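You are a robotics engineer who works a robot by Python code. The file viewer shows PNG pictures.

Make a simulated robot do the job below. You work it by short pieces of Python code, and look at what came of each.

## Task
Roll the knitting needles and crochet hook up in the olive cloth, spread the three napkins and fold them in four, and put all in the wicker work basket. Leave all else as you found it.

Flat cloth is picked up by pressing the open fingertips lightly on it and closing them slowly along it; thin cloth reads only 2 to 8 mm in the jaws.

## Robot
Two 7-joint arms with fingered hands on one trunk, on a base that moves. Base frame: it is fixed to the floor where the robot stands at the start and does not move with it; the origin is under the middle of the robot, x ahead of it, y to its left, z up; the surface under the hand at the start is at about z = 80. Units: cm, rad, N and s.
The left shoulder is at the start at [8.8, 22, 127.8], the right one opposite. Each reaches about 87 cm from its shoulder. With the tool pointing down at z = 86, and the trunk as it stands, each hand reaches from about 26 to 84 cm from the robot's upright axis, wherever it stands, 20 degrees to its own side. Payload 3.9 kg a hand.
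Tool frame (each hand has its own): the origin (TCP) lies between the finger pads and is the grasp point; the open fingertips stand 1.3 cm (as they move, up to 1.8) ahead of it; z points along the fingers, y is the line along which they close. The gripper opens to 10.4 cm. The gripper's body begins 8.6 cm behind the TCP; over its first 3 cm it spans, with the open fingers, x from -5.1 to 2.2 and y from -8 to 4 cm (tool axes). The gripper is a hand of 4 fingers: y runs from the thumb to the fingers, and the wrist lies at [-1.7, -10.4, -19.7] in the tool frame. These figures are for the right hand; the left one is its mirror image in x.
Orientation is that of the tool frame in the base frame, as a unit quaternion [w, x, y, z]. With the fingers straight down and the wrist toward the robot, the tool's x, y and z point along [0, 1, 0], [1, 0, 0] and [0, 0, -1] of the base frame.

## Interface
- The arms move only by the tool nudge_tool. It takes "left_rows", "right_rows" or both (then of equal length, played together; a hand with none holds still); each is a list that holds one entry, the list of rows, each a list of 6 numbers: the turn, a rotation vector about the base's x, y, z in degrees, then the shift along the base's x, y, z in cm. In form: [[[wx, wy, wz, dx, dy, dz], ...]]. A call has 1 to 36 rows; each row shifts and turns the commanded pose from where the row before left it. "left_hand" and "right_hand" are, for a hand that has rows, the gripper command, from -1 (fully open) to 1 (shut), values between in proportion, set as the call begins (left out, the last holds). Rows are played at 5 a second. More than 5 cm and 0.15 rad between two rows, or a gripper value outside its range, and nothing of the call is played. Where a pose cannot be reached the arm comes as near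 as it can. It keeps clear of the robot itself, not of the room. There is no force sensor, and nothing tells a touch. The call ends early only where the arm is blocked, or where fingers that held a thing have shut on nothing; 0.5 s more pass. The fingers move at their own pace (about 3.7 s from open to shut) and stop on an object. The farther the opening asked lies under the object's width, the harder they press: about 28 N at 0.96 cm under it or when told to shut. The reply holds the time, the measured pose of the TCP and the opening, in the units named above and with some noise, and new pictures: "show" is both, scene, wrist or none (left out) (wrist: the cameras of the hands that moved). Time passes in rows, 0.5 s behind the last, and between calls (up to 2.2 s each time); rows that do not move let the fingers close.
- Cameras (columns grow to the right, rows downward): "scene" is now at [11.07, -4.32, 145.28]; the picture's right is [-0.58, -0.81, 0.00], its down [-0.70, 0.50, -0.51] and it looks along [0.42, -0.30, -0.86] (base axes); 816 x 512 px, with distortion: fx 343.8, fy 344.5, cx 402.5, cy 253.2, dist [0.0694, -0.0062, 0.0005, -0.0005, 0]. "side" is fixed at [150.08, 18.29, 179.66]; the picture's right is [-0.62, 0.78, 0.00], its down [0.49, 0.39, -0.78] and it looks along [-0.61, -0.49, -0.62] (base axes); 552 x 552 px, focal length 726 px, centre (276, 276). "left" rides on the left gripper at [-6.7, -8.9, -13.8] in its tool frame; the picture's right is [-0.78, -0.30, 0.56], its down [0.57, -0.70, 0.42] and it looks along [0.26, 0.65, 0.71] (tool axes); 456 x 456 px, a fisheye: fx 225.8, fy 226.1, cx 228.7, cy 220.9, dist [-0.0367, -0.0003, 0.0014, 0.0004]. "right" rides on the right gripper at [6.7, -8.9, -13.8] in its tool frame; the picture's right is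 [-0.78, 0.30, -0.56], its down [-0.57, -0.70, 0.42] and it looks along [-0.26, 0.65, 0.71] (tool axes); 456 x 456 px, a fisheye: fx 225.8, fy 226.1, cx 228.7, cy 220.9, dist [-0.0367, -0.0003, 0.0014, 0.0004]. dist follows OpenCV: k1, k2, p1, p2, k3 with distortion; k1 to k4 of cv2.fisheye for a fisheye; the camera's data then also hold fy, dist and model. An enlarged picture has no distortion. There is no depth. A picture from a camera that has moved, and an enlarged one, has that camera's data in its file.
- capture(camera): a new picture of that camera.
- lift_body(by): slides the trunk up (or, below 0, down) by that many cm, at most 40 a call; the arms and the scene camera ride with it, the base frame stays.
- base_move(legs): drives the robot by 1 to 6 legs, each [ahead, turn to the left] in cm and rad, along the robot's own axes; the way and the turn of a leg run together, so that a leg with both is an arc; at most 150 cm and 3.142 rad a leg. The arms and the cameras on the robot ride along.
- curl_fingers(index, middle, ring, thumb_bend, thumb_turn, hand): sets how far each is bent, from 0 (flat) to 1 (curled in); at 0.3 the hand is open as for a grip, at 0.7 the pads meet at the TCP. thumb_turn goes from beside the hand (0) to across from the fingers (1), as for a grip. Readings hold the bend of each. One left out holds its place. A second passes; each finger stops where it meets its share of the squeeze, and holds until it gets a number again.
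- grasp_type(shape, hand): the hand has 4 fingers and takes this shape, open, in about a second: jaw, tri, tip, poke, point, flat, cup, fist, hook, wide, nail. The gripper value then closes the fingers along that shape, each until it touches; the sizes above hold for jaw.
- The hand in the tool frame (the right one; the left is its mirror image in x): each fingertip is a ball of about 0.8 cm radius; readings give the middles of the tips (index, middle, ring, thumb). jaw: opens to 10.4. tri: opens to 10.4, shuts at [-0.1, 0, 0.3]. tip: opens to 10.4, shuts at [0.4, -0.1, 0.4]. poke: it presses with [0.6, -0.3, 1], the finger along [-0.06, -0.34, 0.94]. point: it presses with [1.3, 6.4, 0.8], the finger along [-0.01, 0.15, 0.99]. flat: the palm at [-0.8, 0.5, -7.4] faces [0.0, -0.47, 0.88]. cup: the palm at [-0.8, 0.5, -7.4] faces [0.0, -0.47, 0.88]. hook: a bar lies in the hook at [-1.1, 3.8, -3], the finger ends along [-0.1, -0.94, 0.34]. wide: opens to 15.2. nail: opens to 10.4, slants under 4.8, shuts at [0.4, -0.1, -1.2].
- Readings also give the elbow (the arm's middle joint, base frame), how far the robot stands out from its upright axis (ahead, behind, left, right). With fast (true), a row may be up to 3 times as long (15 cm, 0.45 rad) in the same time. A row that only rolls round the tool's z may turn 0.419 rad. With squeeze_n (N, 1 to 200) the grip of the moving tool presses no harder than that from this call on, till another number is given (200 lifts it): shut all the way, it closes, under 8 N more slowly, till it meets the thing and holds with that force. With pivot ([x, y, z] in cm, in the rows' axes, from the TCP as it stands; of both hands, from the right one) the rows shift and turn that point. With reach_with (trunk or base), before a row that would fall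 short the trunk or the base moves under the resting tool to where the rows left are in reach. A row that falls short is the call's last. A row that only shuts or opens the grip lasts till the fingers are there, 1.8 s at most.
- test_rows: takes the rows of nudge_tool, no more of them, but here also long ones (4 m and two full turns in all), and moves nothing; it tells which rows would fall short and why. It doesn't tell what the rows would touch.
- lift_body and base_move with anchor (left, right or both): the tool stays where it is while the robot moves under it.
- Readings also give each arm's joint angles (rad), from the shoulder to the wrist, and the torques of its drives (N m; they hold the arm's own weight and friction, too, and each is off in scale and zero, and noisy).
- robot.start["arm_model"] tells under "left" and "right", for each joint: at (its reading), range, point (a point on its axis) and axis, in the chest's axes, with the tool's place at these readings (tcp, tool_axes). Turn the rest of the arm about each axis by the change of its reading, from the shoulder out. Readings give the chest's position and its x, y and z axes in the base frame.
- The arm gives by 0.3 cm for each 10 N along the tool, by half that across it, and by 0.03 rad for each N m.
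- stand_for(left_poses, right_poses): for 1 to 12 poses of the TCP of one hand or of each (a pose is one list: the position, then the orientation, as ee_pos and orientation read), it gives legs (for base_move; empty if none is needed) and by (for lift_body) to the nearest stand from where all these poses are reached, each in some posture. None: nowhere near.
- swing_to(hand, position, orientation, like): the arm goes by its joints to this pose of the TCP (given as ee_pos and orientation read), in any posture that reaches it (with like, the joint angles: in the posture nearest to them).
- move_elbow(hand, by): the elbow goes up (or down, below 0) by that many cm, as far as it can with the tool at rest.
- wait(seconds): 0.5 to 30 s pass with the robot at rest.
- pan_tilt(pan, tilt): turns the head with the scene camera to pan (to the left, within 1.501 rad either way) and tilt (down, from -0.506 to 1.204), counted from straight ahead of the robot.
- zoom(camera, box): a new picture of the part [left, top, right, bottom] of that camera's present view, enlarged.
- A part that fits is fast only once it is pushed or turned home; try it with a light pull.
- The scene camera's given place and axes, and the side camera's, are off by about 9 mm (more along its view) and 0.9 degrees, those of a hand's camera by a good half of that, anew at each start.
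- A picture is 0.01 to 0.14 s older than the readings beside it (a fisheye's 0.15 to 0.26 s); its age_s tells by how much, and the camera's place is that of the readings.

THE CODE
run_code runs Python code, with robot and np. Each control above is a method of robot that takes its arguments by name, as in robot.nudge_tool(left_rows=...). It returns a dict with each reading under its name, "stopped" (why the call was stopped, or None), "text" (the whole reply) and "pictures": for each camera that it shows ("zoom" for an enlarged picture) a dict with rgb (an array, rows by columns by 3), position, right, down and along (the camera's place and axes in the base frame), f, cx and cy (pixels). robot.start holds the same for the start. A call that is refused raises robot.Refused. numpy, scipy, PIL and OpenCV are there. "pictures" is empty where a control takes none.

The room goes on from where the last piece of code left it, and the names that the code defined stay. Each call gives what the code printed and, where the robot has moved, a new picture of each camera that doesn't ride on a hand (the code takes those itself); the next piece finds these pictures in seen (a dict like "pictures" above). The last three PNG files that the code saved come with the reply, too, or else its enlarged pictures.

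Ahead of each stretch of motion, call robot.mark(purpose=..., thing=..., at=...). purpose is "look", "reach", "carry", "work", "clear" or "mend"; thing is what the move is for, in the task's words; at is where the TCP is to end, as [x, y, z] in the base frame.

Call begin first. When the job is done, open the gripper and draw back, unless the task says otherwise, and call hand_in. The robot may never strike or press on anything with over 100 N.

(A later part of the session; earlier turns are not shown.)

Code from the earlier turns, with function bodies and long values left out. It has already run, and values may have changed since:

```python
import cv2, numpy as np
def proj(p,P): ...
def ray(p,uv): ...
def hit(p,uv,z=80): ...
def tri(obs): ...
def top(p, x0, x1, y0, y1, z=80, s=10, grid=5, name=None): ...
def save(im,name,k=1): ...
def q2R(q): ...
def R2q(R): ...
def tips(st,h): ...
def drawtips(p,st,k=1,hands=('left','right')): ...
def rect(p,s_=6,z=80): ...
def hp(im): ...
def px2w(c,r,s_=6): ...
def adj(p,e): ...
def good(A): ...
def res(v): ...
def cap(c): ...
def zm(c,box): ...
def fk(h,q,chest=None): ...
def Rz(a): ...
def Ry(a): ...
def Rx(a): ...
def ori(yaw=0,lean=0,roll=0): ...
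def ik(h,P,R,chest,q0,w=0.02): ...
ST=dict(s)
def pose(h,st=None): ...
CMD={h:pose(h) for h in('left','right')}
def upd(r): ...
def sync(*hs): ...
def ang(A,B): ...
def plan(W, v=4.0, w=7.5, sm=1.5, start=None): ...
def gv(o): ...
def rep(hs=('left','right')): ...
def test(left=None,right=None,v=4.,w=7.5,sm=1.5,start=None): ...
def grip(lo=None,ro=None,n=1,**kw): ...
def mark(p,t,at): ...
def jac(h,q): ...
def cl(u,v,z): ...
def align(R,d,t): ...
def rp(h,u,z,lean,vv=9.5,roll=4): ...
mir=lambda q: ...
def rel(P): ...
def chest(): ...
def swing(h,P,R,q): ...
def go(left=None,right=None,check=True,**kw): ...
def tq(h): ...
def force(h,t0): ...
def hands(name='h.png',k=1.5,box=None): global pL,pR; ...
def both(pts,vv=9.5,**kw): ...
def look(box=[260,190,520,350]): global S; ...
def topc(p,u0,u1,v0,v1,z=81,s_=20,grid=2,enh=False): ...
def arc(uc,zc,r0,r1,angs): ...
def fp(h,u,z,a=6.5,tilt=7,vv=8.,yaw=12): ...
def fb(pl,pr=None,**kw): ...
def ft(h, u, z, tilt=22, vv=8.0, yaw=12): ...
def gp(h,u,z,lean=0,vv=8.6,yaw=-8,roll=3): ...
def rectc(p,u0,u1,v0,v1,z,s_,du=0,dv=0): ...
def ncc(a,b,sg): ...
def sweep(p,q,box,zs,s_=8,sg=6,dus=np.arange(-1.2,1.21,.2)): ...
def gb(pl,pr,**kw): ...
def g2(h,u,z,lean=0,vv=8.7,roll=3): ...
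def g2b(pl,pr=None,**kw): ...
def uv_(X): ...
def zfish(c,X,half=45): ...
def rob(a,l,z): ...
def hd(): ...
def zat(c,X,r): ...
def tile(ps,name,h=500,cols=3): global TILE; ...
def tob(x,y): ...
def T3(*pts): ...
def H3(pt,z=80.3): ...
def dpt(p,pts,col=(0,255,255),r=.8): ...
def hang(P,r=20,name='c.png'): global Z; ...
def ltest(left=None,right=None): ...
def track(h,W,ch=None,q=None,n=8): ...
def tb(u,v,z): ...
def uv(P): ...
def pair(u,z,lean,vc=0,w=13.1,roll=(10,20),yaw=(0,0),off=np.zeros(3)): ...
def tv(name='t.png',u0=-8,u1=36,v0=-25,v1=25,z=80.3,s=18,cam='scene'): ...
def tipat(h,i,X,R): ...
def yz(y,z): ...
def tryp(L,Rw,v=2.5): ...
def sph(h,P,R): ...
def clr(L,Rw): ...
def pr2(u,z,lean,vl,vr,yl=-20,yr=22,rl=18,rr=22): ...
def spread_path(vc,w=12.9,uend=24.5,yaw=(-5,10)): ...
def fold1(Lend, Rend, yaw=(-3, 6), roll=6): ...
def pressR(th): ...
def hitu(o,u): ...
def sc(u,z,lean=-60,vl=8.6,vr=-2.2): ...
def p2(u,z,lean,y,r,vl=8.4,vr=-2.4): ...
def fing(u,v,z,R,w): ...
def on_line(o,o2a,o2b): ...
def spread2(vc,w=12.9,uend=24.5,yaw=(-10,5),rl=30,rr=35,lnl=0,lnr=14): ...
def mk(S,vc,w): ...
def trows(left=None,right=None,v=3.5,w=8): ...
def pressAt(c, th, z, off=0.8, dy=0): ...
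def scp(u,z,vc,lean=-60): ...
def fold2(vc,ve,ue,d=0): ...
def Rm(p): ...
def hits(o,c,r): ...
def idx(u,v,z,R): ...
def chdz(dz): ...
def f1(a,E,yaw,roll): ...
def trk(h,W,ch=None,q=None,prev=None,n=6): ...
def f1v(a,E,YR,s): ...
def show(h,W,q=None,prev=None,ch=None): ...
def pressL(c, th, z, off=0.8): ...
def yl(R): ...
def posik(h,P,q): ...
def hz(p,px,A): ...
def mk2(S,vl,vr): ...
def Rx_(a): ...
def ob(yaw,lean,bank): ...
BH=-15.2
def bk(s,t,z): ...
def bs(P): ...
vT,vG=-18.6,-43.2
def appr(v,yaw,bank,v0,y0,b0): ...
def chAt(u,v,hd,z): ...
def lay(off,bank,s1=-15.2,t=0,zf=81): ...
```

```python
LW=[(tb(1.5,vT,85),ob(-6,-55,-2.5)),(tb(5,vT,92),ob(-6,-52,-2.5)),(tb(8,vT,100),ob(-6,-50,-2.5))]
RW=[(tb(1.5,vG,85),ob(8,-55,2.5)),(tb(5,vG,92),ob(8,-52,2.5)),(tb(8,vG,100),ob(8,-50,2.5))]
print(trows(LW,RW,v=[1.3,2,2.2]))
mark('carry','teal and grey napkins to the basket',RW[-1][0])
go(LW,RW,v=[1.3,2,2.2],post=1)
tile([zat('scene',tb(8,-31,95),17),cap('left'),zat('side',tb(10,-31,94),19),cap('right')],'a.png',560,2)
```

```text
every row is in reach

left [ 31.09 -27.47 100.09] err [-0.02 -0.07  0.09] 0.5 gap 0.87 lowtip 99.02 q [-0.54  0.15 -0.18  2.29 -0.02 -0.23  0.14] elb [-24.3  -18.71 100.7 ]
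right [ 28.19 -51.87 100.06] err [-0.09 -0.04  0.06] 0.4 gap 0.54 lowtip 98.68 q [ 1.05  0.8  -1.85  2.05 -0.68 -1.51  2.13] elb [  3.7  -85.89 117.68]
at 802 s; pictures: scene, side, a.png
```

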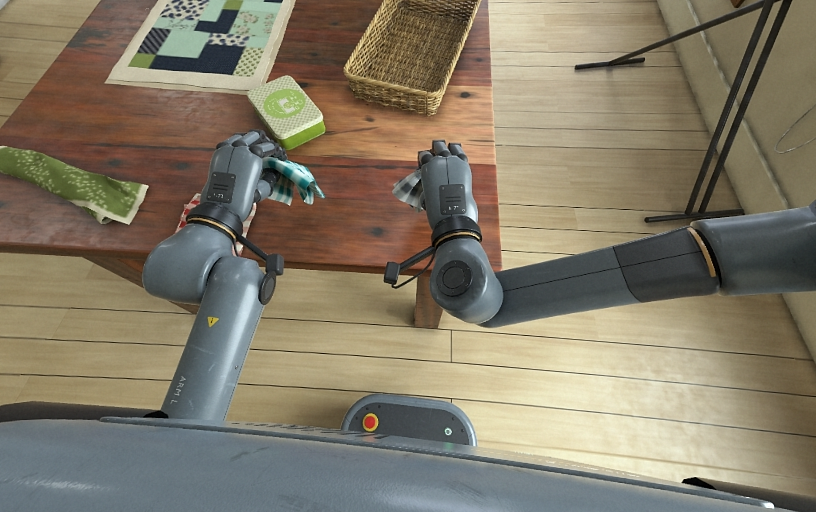

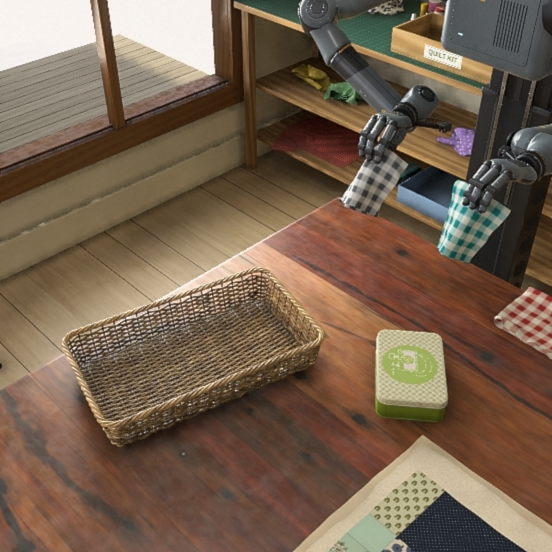

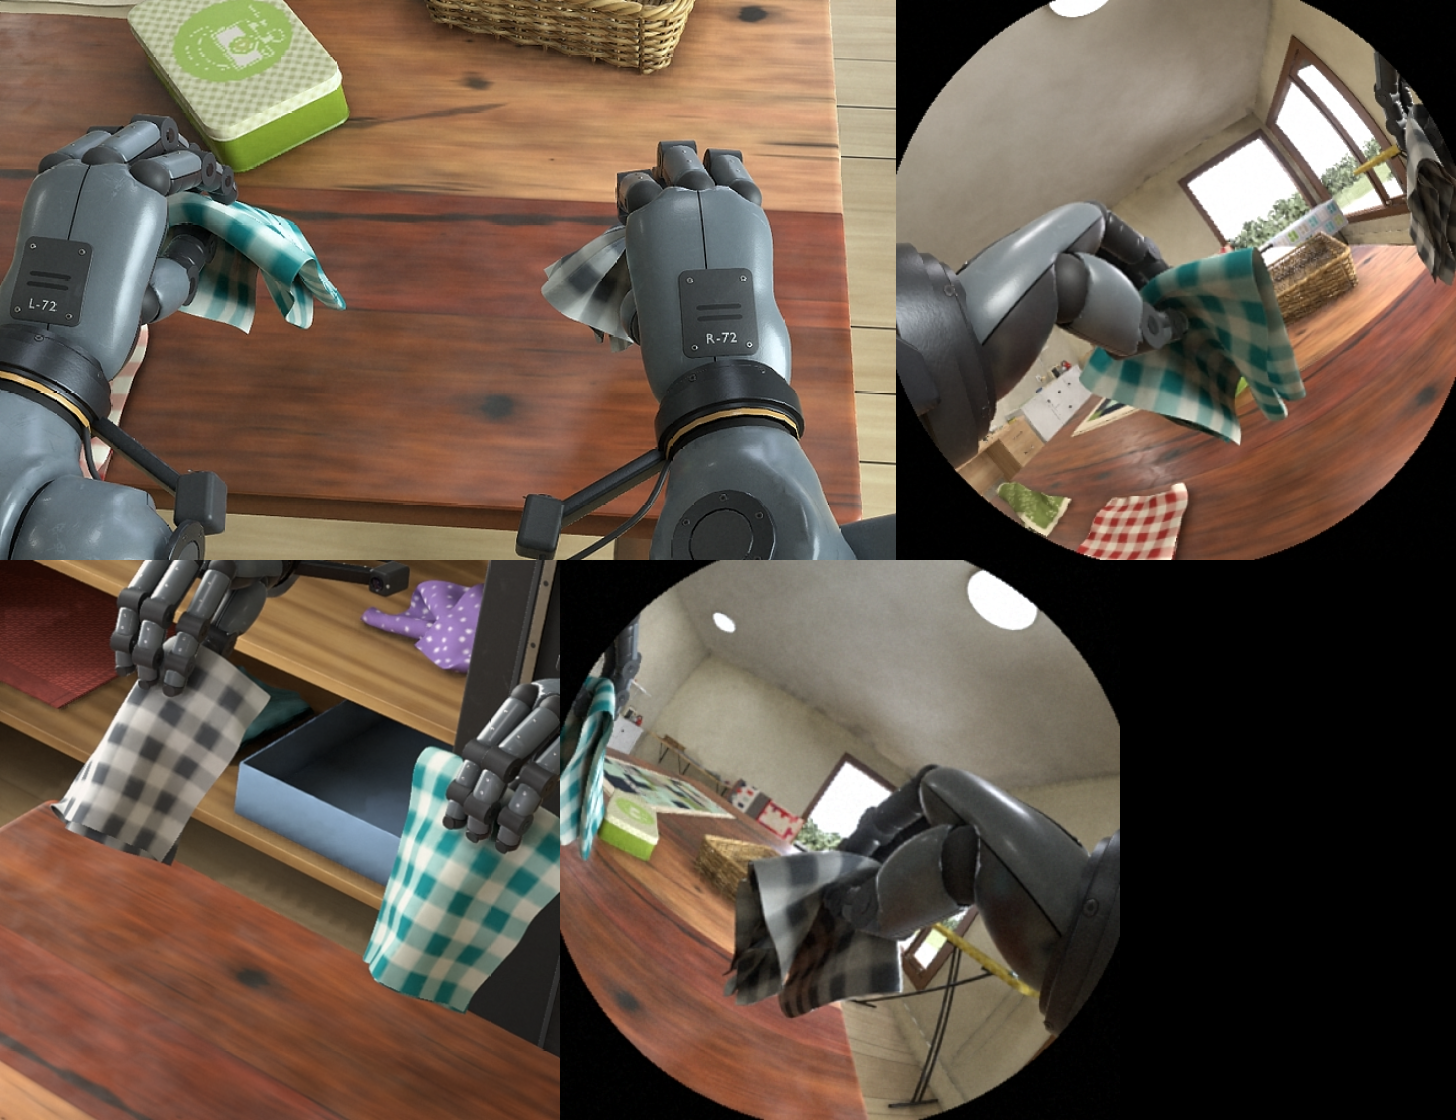

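```python
PL,PR=pose('left')[0],pose('right')[0]
tile([zat('left',PL+[0,0,-4],10),zat('right',PL+[0,0,-4],10),zat('side',PL+[0,0,-4],10),zat('right',PR+[0,0,-4],10),zat('left',PR+[0,0,-4],10),zat('side',PR+[0,0,-4],10)][:3],'a.png',560,3)
tile([zat('right',PR+[0,0,-4],10),zat('left',PR+[0,0,-4],10),zat('side',PR+[0,0,-4],10)],'b.png',560,3)
```

```text
at 802 s; pictures: a.png, b.png
```

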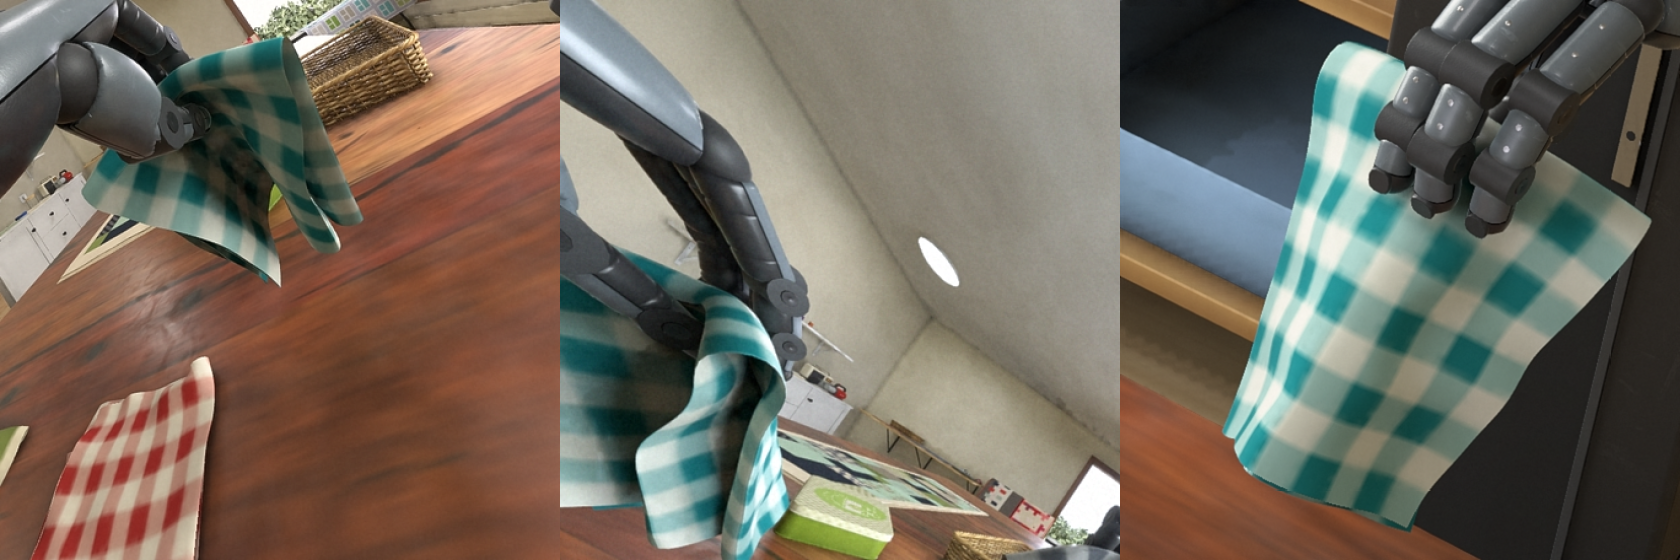

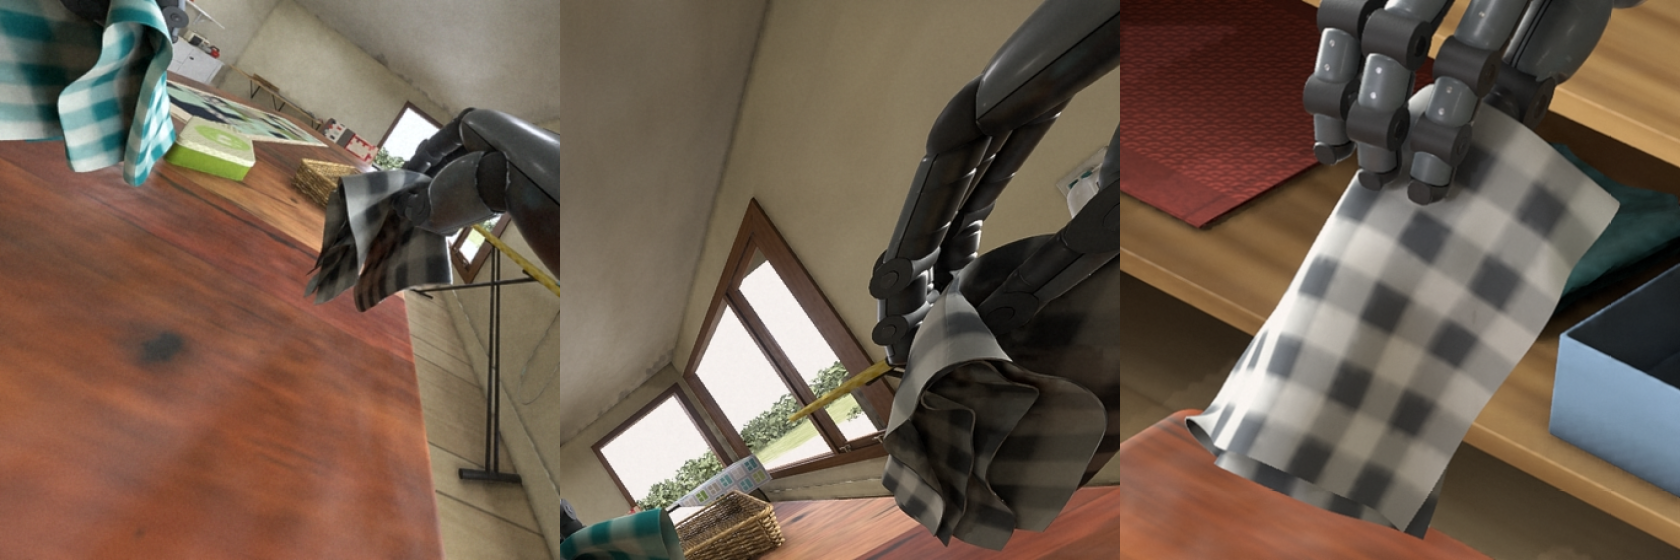

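```python
b=ST['robot x, y, heading'];Bc=np.array([b[0],b[1],0]);Rb=Rz(np.degrees(b[2]))
p=zat('side',Bc+[0,0,85],45)
q=dict(p);im=p['rgb'].copy()
for x,col in((0,(255,0,0)),(10,(0,255,0)),(-10,(0,128,255))):
    for y in(-10,10):
        a=proj(p,Bc+Rb@[x,y,60]);c=proj(p,Bc+Rb@[x,y,125]);cv2.line(im,tuple(a.astype(int)),tuple(c.astype(int)),col,1,cv2.LINE_AA)
q['rgb']=im
tile([q,cap('left'),cap('right')],'a.png',700,3)
```

```text
at 802 s; pictures: none, as the robot has not moved
```

View a.png

```text
The path a.png is not an absolute path, it should start with `/`. Maybe you meant /a.png?
```

```python
tile([q,cap('scene')],'c.png',700,2)
import os;print(os.getcwd())
```

```text
/workdir/runs/start0
at 802 s; pictures: c.png
```

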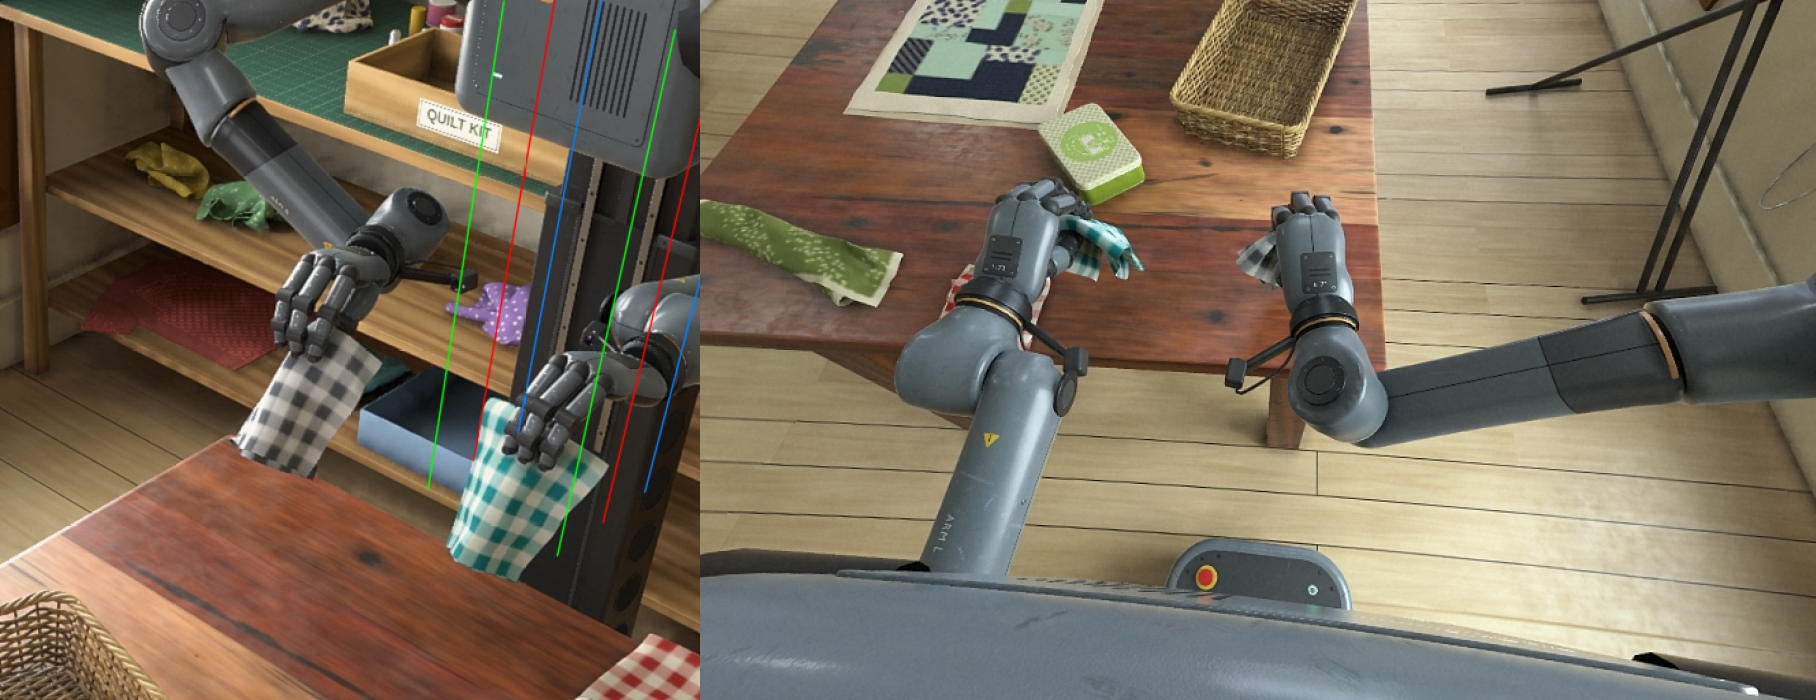

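```python
def bpose():
    b=ST['robot x, y, heading'];x=uv(np.array([b[0],b[1],0]));return np.array([x[0],x[1],b[2]+np.radians(6.6)]).round(3)
b0=bpose();d=np.array([-12,-13])-b0[:2];hd=np.arctan2(d[1],d[0]);print(b0,hd,np.linalg.norm(d))
mark('carry','teal and grey napkins to the basket',tb(24.7,21.7,100))
r=upd(robot.base_move(legs=[[0,float(hd-b0[2])],[float(np.linalg.norm(d)),0]]));print(r['stopped'],bpose())
sync('left','right');rep()
r=upd(robot.pan_tilt(pan=-1.1,tilt=0.85))
```

```text
[-42.51 -41.8   -0.03] 0.7565745852734308 41.95593045089097
None [-12.42 -12.03   0.77]
left [ 35.82  31.61 100.09] err [0. 0. 0.] 0.0 gap 0.87 lowtip 99.02 q [-0.53  0.15 -0.18  2.29 -0.02 -0.24  0.14] elb [ -8.5   -2.28 100.69]
right [ 51.41  12.59 100.08] err [0. 0. 0.] 0.0 gap 0.54 lowtip 98.7 q [ 1.05  0.8  -1.85  2.05 -0.68 -1.51  2.13] elb [ 59.3 -28.6 117.6]
at 809 s; pictures: scene, side
```

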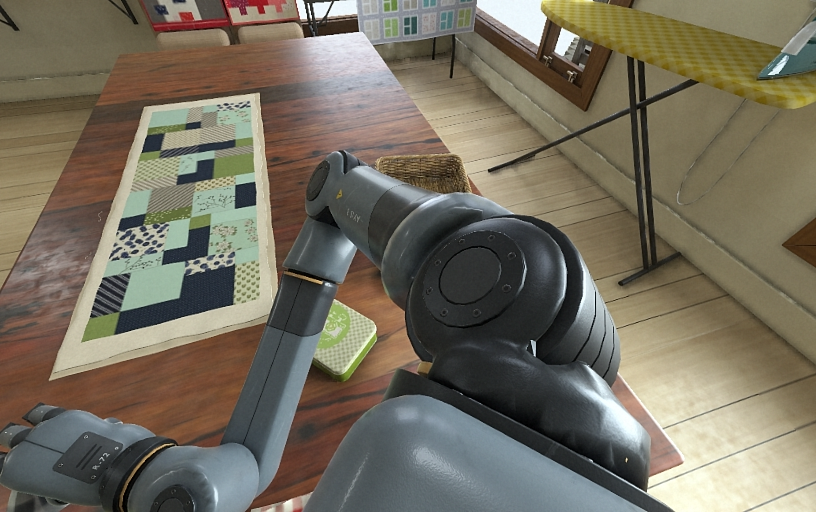

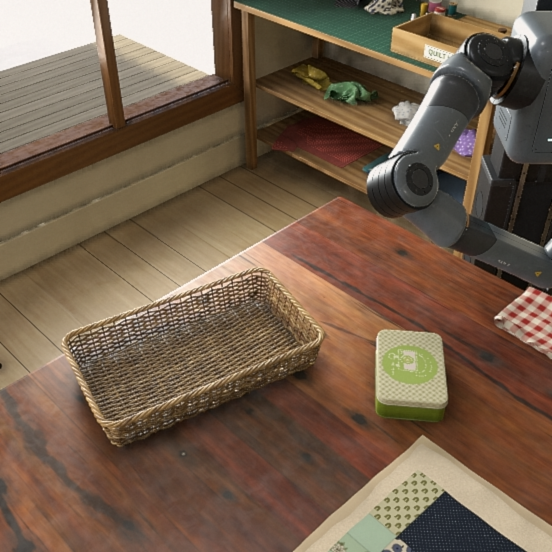

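```python
def ylt(R): a=yl(R).copy();a[0]+=6.6;return a
print(uv(CMD['right'][0]),ylt(CMD['right'][1]))
def dragW(yo,s_end,t=0,z_end=83.2,l0=6,l1=-2):
    S=[(-24.5,94,l0),(-20,92.6,l0),(-15,90.5,l0*.7+l1*.3),(-10,87,l0*.3+l1*.7),(-5.5,84.2,l1)]
    if s_end>-2: S+=[(0,z_end+.3,l1)]
    S+=[(s_end,z_end,l1)]
    return [(bk(s,t,z),ob(BH+yo,l,0)) for s,z,l in S]
RW=[(tb(36,9,103),ob(42,-36,2)),(tb(44,-10,104),ob(20,-16,2)),(tb(43,-26,103),ob(-4,2,1)),(bk(-24.5,0,98),ob(BH,6,0))]
show('right',RW+dragW(0,10)+[(bk(13,0,86),ob(BH,-12,0)),(bk(10,0,95),ob(BH,-15,0))])
print(trows(None,RW,v=4,w=7.5))
```

```text
[ 23.57  23.45 100.08] [ 50.6 -50.    4. ]
[ 1.07  1.5  -1.87  2.45 -0.52 -1.26  2.16] q6min 1.26 e 0.0
[ 1.69  2.29 -2.55  2.49 -0.24 -0.72  1.94] q6min 0.72 e 2.87
[ 0.45  2.55 -1.52  2.49  0.14 -0.38  2.34] q6min 0.37 e 3.27
[ 0.39  2.55 -1.68  2.49  0.05 -0.42  2.51] q6min 0.38 e 3.05
[ 0.34  2.44 -1.68  2.45 -0.06 -0.48  2.63] q6min 0.42 e 0.68
[ 0.32  2.33 -1.61  2.3   0.04 -0.43  2.57] q6min 0.43 e 0.0
[ 0.33  2.2  -1.58  2.12  0.06 -0.43  2.56] q6min 0.43 e 0.0
[ 0.35  2.02 -1.59  1.89  0.02 -0.43  2.6 ] q6min 0.43 e 0.0
[ 0.35  1.87 -1.58  1.67 -0.01 -0.39  2.62] q6min 0.39 e 0.0
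[ 0.41  1.75 -1.6   1.43  0.14 -0.28  2.47] q6min 0.28 e 0.0
[ 0.79  1.42 -2.16  0.85  0.65  0.03  2.22] q6min 0.03 e 0.01
[ 0.46  1.45 -1.56  0.82  0.29 -0.11  2.27] q6min 0.0 e 0.01
[ 0.45  1.82 -1.49  1.31  0.2  -0.28  2.34] q6min 0.15 e 0.0
right hand would fall short: row 8, 9, 10, 11, 12, 13, 14, 15, 16, 17 (row 8: joint 3, 4 at its end (1 is at the shoulder); short by 2.0 cm and 0.07 rad; another posture of the arm reaches the last pose; with reach_with the robot looks for a place from which t
at 810 s; pictures: scene, side
```

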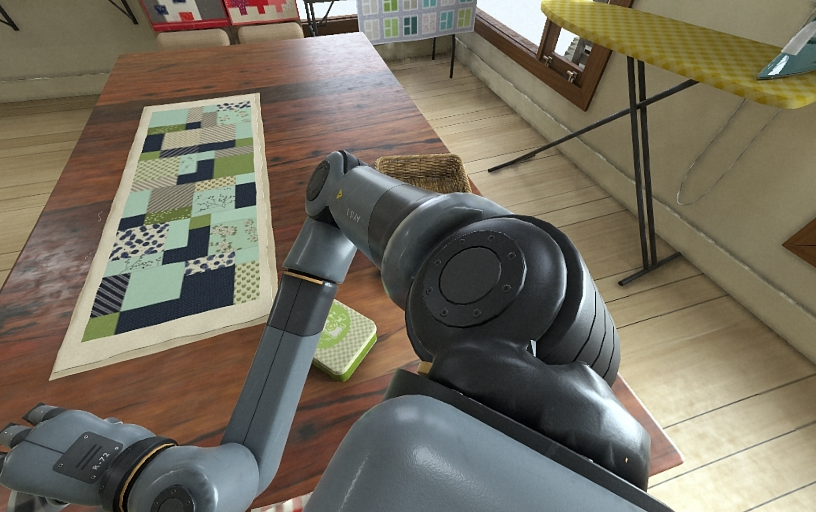

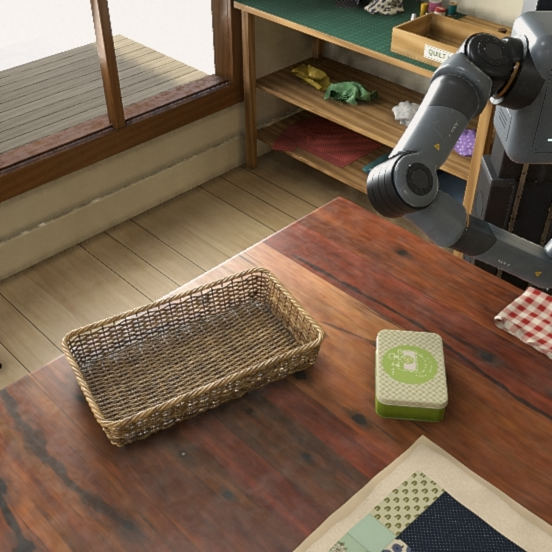

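```python
def dragW(yo,s_end,t=0,z_end=83.2,l0=20,l1=4):
    S=[(-24,94,l0),(-19.5,92.6,l0),(-14.5,90.5,l0*.8+l1*.2),(-9.5,87,l0*.6+l1*.4),(-5,84.2,l0*.4+l1*.6)]
    if s_end>-2: S+=[(0,z_end+.3,l0*.25+l1*.75)]
    S+=[(s_end,z_end,l1)]
    return [(bk(s,t,z),ob(BH+yo,l,0)) for s,z,l in S]
RW=[(tb(37,11,101),ob(42,-28,2)),(tb(45,-8,101.5),ob(22,0,2)),(tb(44,-24,101.5),ob(0,17,1)),(bk(-24,0,98),ob(BH,22,0))]
show('right',RW+dragW(0,10)+[(bk(13,0,86),ob(BH,-5,0)),(bk(10,0,95),ob(BH,-5,0))])
print(trows(None,RW,v=4,w=7.5))
```

```text
[ 1.11  1.45 -1.82  2.39 -0.29 -1.16  2.09] q6min 1.16 e 0.0
[ 1.96  2.15 -2.55  2.49  0.53 -0.89  1.5 ] q6min 0.84 e 0.49
[ 1.75  2.55 -2.21  2.48  1.07 -1.1   1.15] q6min 0.94 e 0.64
[ 0.91  2.55 -1.79  2.47  1.25 -0.65  1.35] q6min 0.65 e 0.01
[ 0.92  2.44 -1.95  2.43  0.93 -0.57  1.59] q6min 0.57 e 0.0
[ 0.93  2.32 -1.92  2.26  1.04 -0.54  1.52] q6min 0.54 e 0.0
[ 0.95  2.18 -1.96  2.08  0.98 -0.48  1.58] q6min 0.48 e 0.0
[ 0.93  2.   -2.02  1.86  0.87 -0.37  1.72] q6min 0.37 e 0.0
[ 0.88  1.84 -2.04  1.63  0.76 -0.26  1.89] q6min 0.26 e 0.0
[ 0.9   1.71 -2.08  1.42  0.91 -0.19  1.78] q6min 0.19 e 0.0
[ 0.72  1.36 -1.72  0.75  1.94 -0.33  0.67] q6min 0.14 e 0.03
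[ 0.83  1.4  -2.05  0.83  1.48 -0.1   1.32] q6min 0.1 e 0.04
[ 0.9   1.79 -1.85  1.3   1.03 -0.28  1.53] q6min 0.13 e 0.03
every row is in reach
r
at 810 s; pictures: scene, side
```

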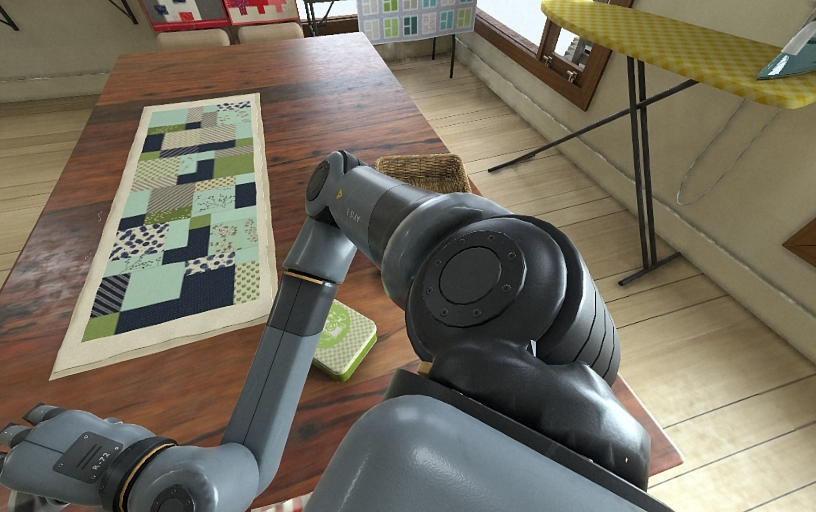

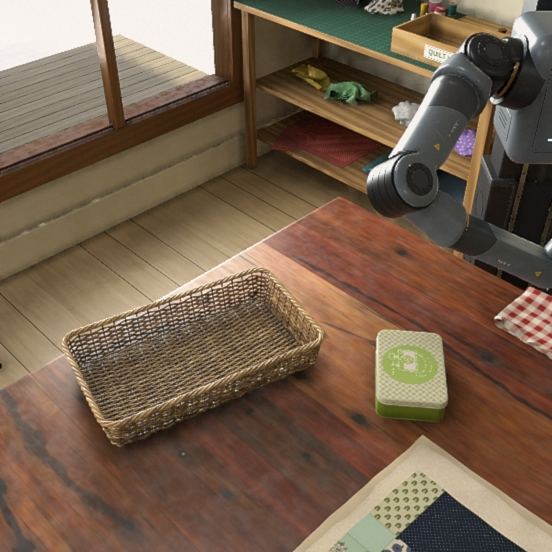

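```python
RW=[(tb(38,11,101.5),ob(42,-26,2)),(tb(47,-8,102),ob(22,3,2)),(tb(46,-24,101.5),ob(0,20,1)),(bk(-23,0,99.5),ob(BH,24,0)),(bk(-23.5,0,94.5),ob(BH,22,0))]
t=trows(None,RW,v=[4,4,4,3,2],w=7.5);print(t)
assert 'every row' in t
mark('carry','grey napkin into the basket',bk(10,0,83.2))
go(right=RW,v=[4,4,4,3,2],w=7.5,post=2)
PR=pose('right')[0]
tile([cap('right'),zat('side',PR+[0,0,-4],14),cap('scene')],'a.png',600,2)
```

```text
every row is in reach
r
right [ 62.57 -45.46  94.41] err [ 0.07  0.1  -0.09] 0.4 gap 0.39 lowtip 92.74 q [ 1.13  2.46 -2.05  2.4   1.07 -0.69  1.41] elb [ 35.7  -56.8  139.79]
at 815 s; pictures: scene, side, a.png
```

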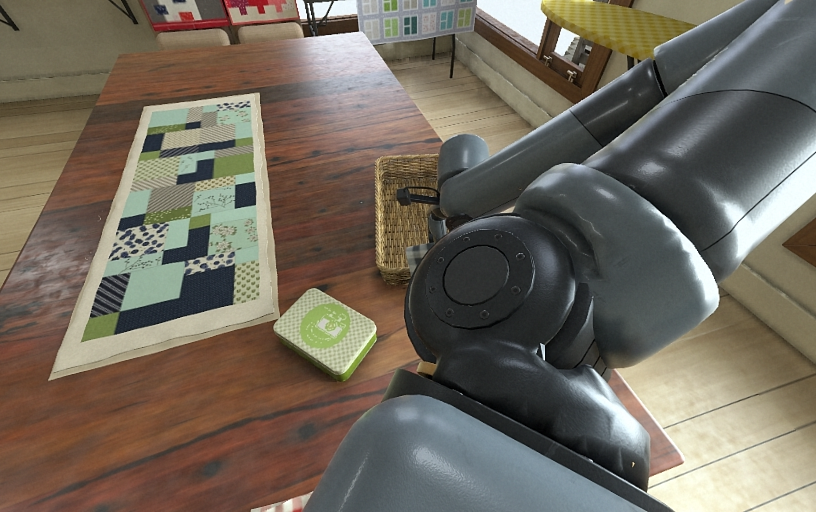

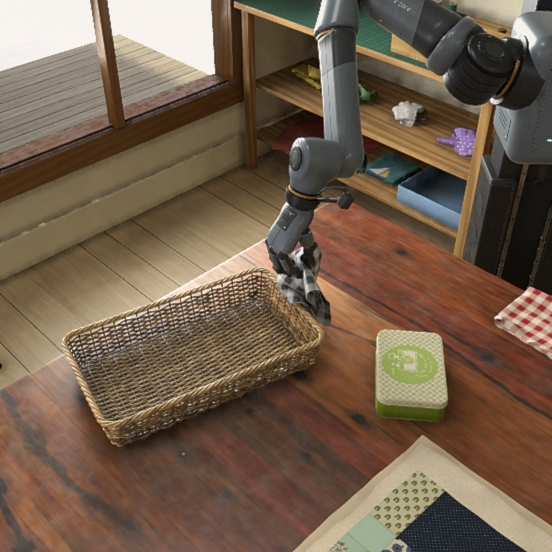

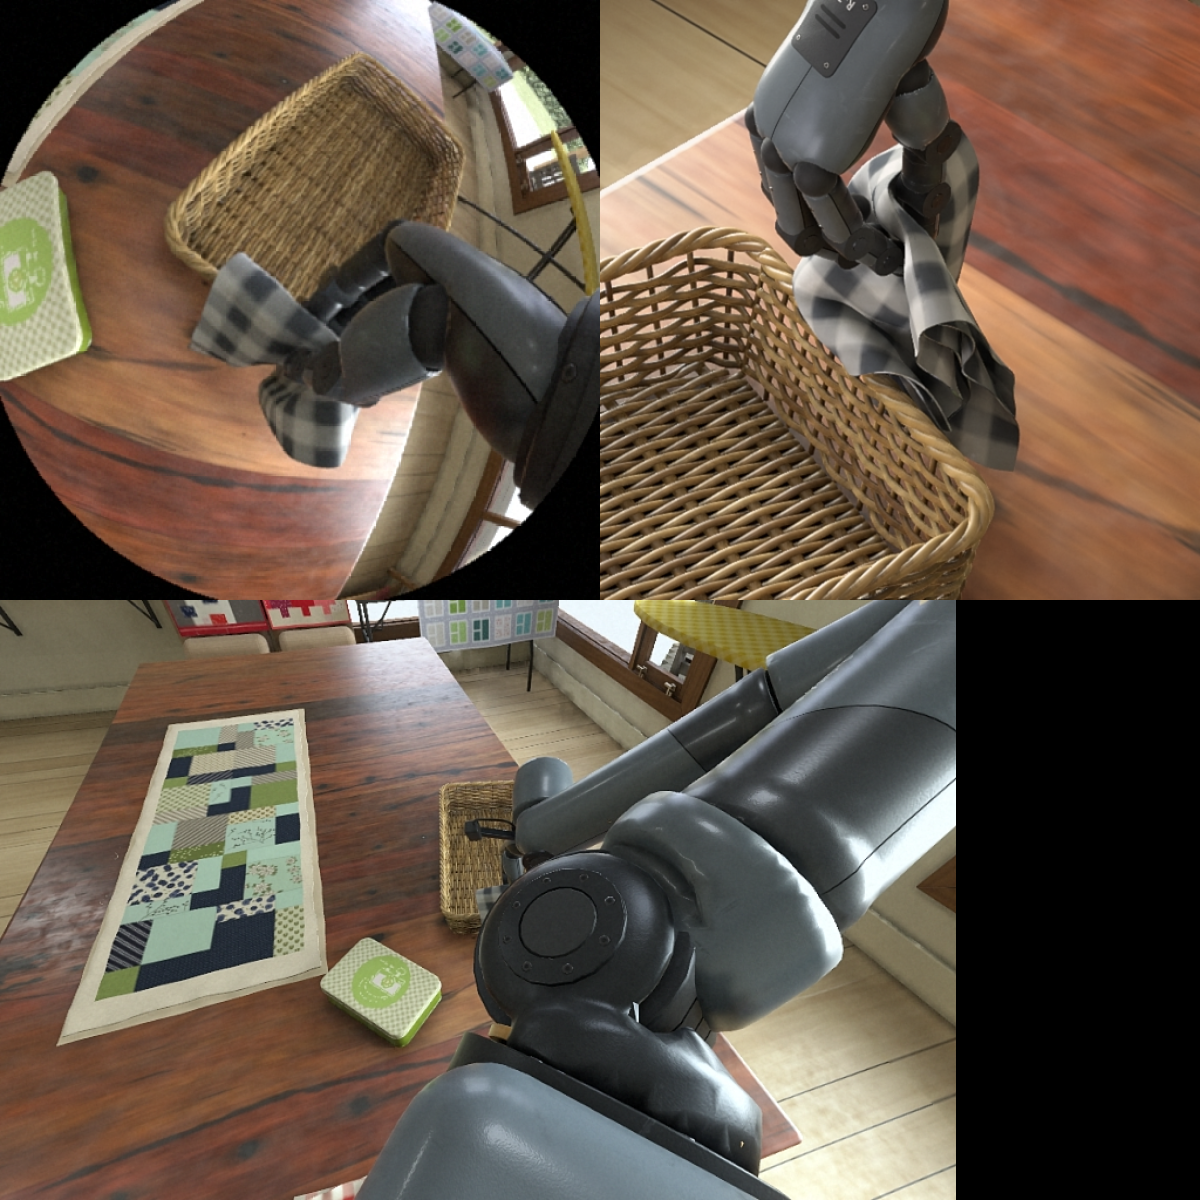

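```python
tile([zat('side',PR+[0,0,-4],9),zat('right',PR+[0,0,-3],9)],'a.png',800,2)
print(np.array(ST['right_fingertips']),bs(PR))
```

```text
[[ 0.83  0.96  0.36]
 [-1.06  1.29  0.42]
 [-2.97  0.98  0.01]
 [ 0.06 -0.59  0.2 ]] [-23.47   0.12  94.41]
at 815 s; pictures: a.png
```

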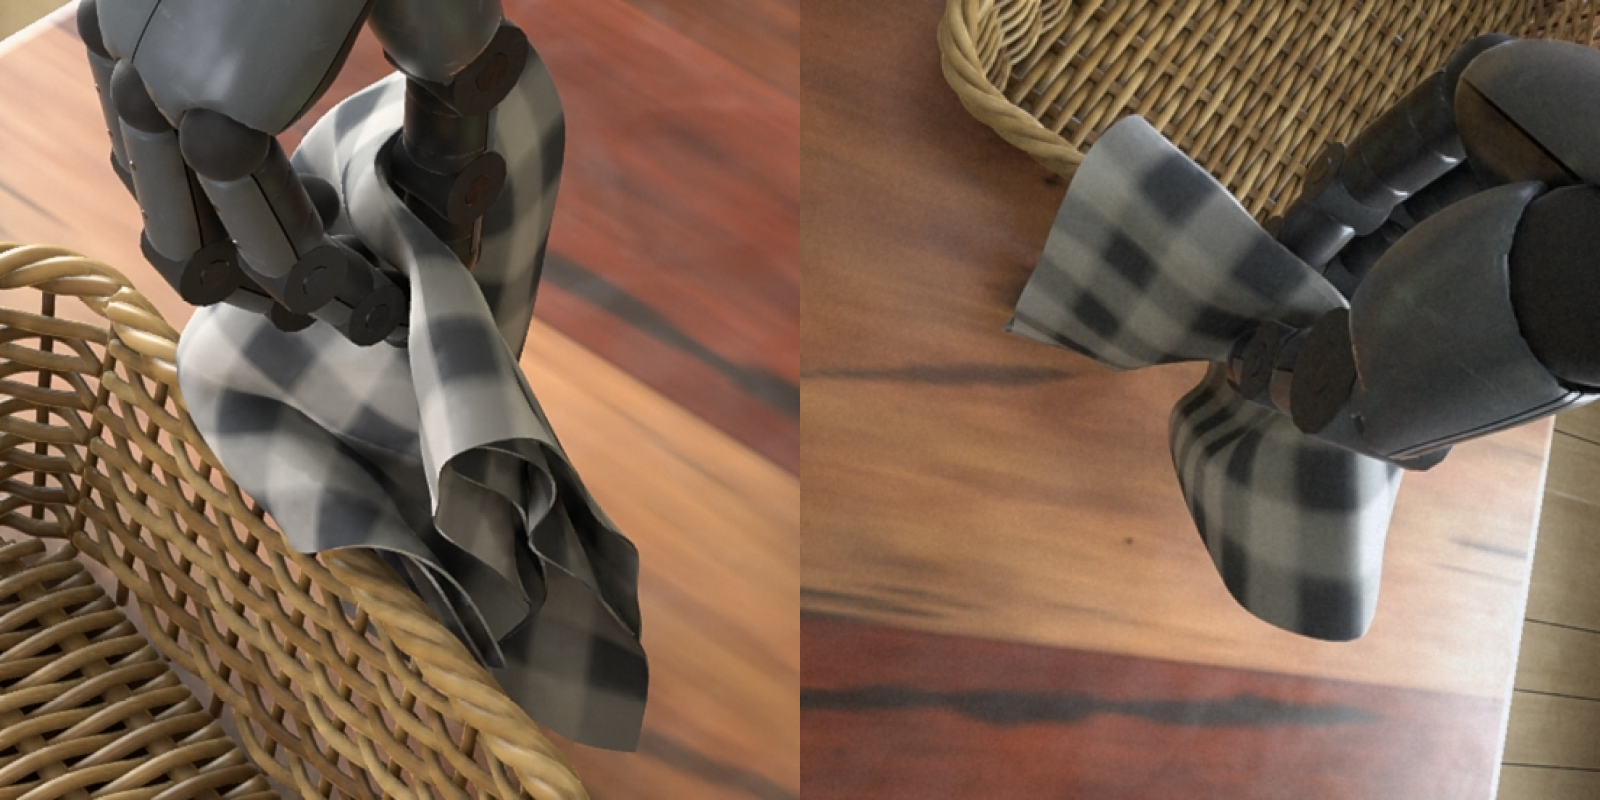

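```python
W=[(bk(-26.5,-.5,95),ob(BH,29,0)),(bk(-29.5,-1,94),ob(BH,35,0))]
show('right',W);t=trows(None,W,v=1.5,w=5);print(t)
assert 'every row' in t
mark('mend','grey napkin caught on the rim',W[-1][0])
go(right=W,v=1.5,w=5,post=2)
PR=pose('right')[0]
tile([zat('side',PR+[0,0,-4],11),zat('right',PR+[0,0,-3],11)],'a.png',800,2)
```

```text
[ 1.13  2.51 -2.    2.43  1.3  -0.75  1.24] q6min 0.7 e 0.0
[ 1.12  2.5  -2.02  2.44  1.41 -0.77  1.17] q6min 0.76 e 0.0
every row is in reach
r
right [ 56.73 -44.16  93.87] err [ 0.17  0.1  -0.13] 0.1 gap 0.39 lowtip 91.98 q [ 1.1   2.49 -2.    2.44  1.41 -0.76  1.18] elb [ 35.09 -56.61 140.4 ]
at 818 s; pictures: scene, side, a.png
```

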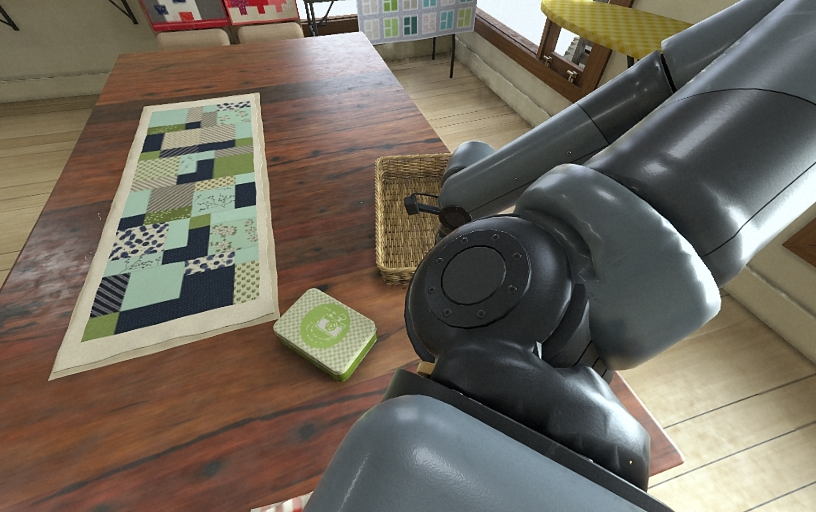

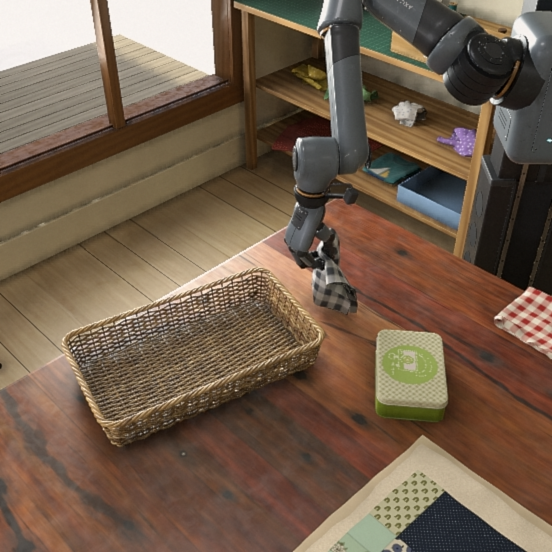

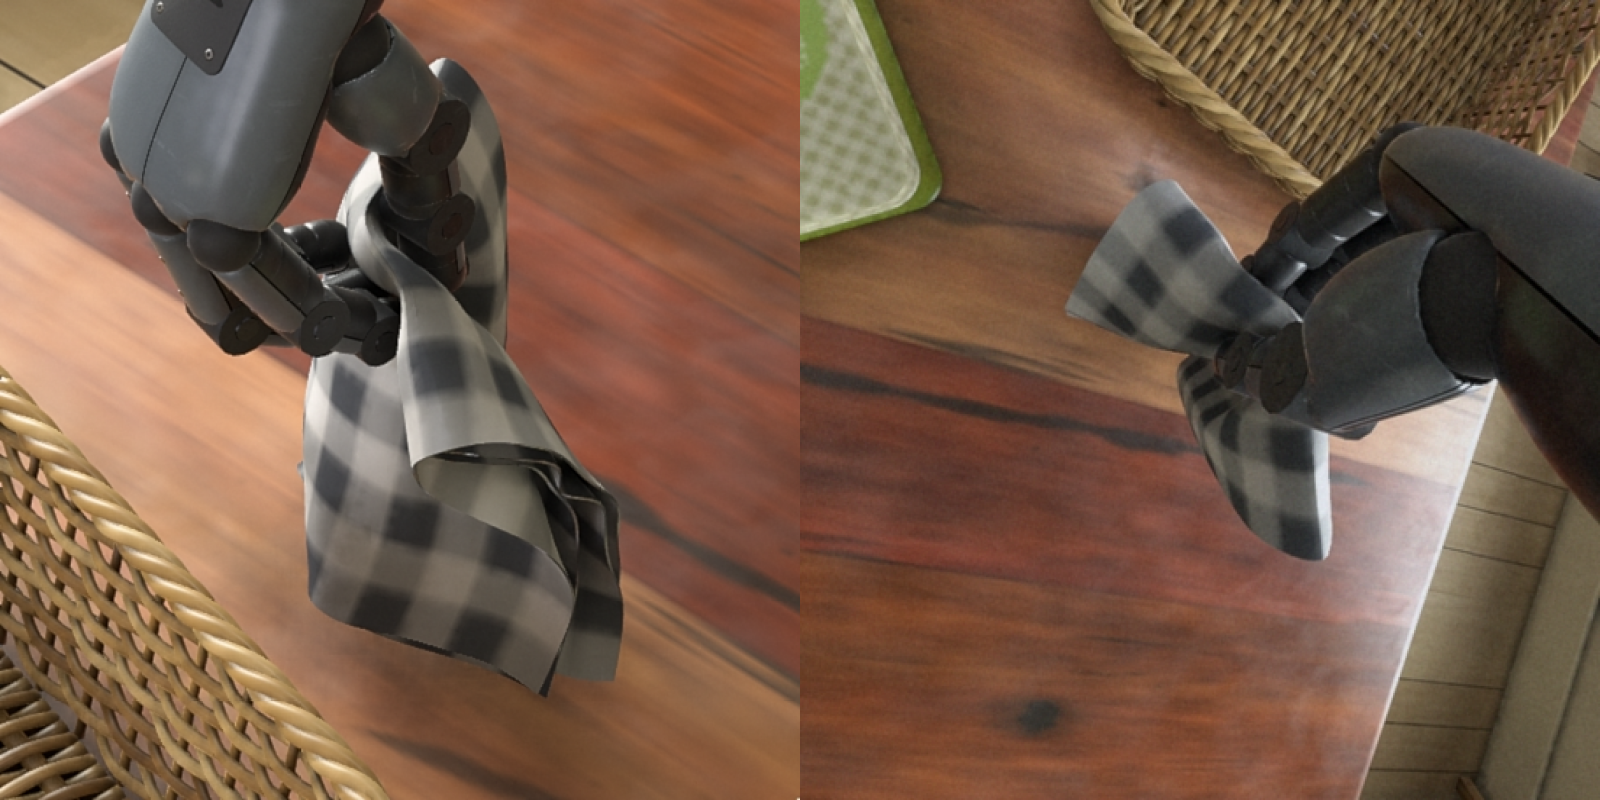

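```python
S=[(-24,93,28),(-19,91.8,23),(-14,89.8,18),(-9,86.8,14),(-4,84.4,10),(2,83.6,7)]
W=[(bk(s,-.3,z),ob(BH,l,0)) for s,z,l in S]
t=trows(None,W,v=1.6,w=5);print(t)
assert 'every row' in t
mark('carry','grey napkin into the basket',bk(10,0,83.2))
go(right=W,v=1.6,w=5,post=1)
PR=pose('right')[0]
tile([zat('side',bk(-2,0,83),14),cap('right')],'a.png',800,2)
```

```text
every row is in reach
r
right [ 86.19 -55.18  83.51] err [ 0.12  0.13 -0.09] 0.2 gap 0.39 lowtip 82.23 q [ 0.98  1.66 -2.19  1.33  1.   -0.15  1.74] elb [ 54.2  -49.51 129.7 ]
at 823 s; pictures: scene, side, a.png
```

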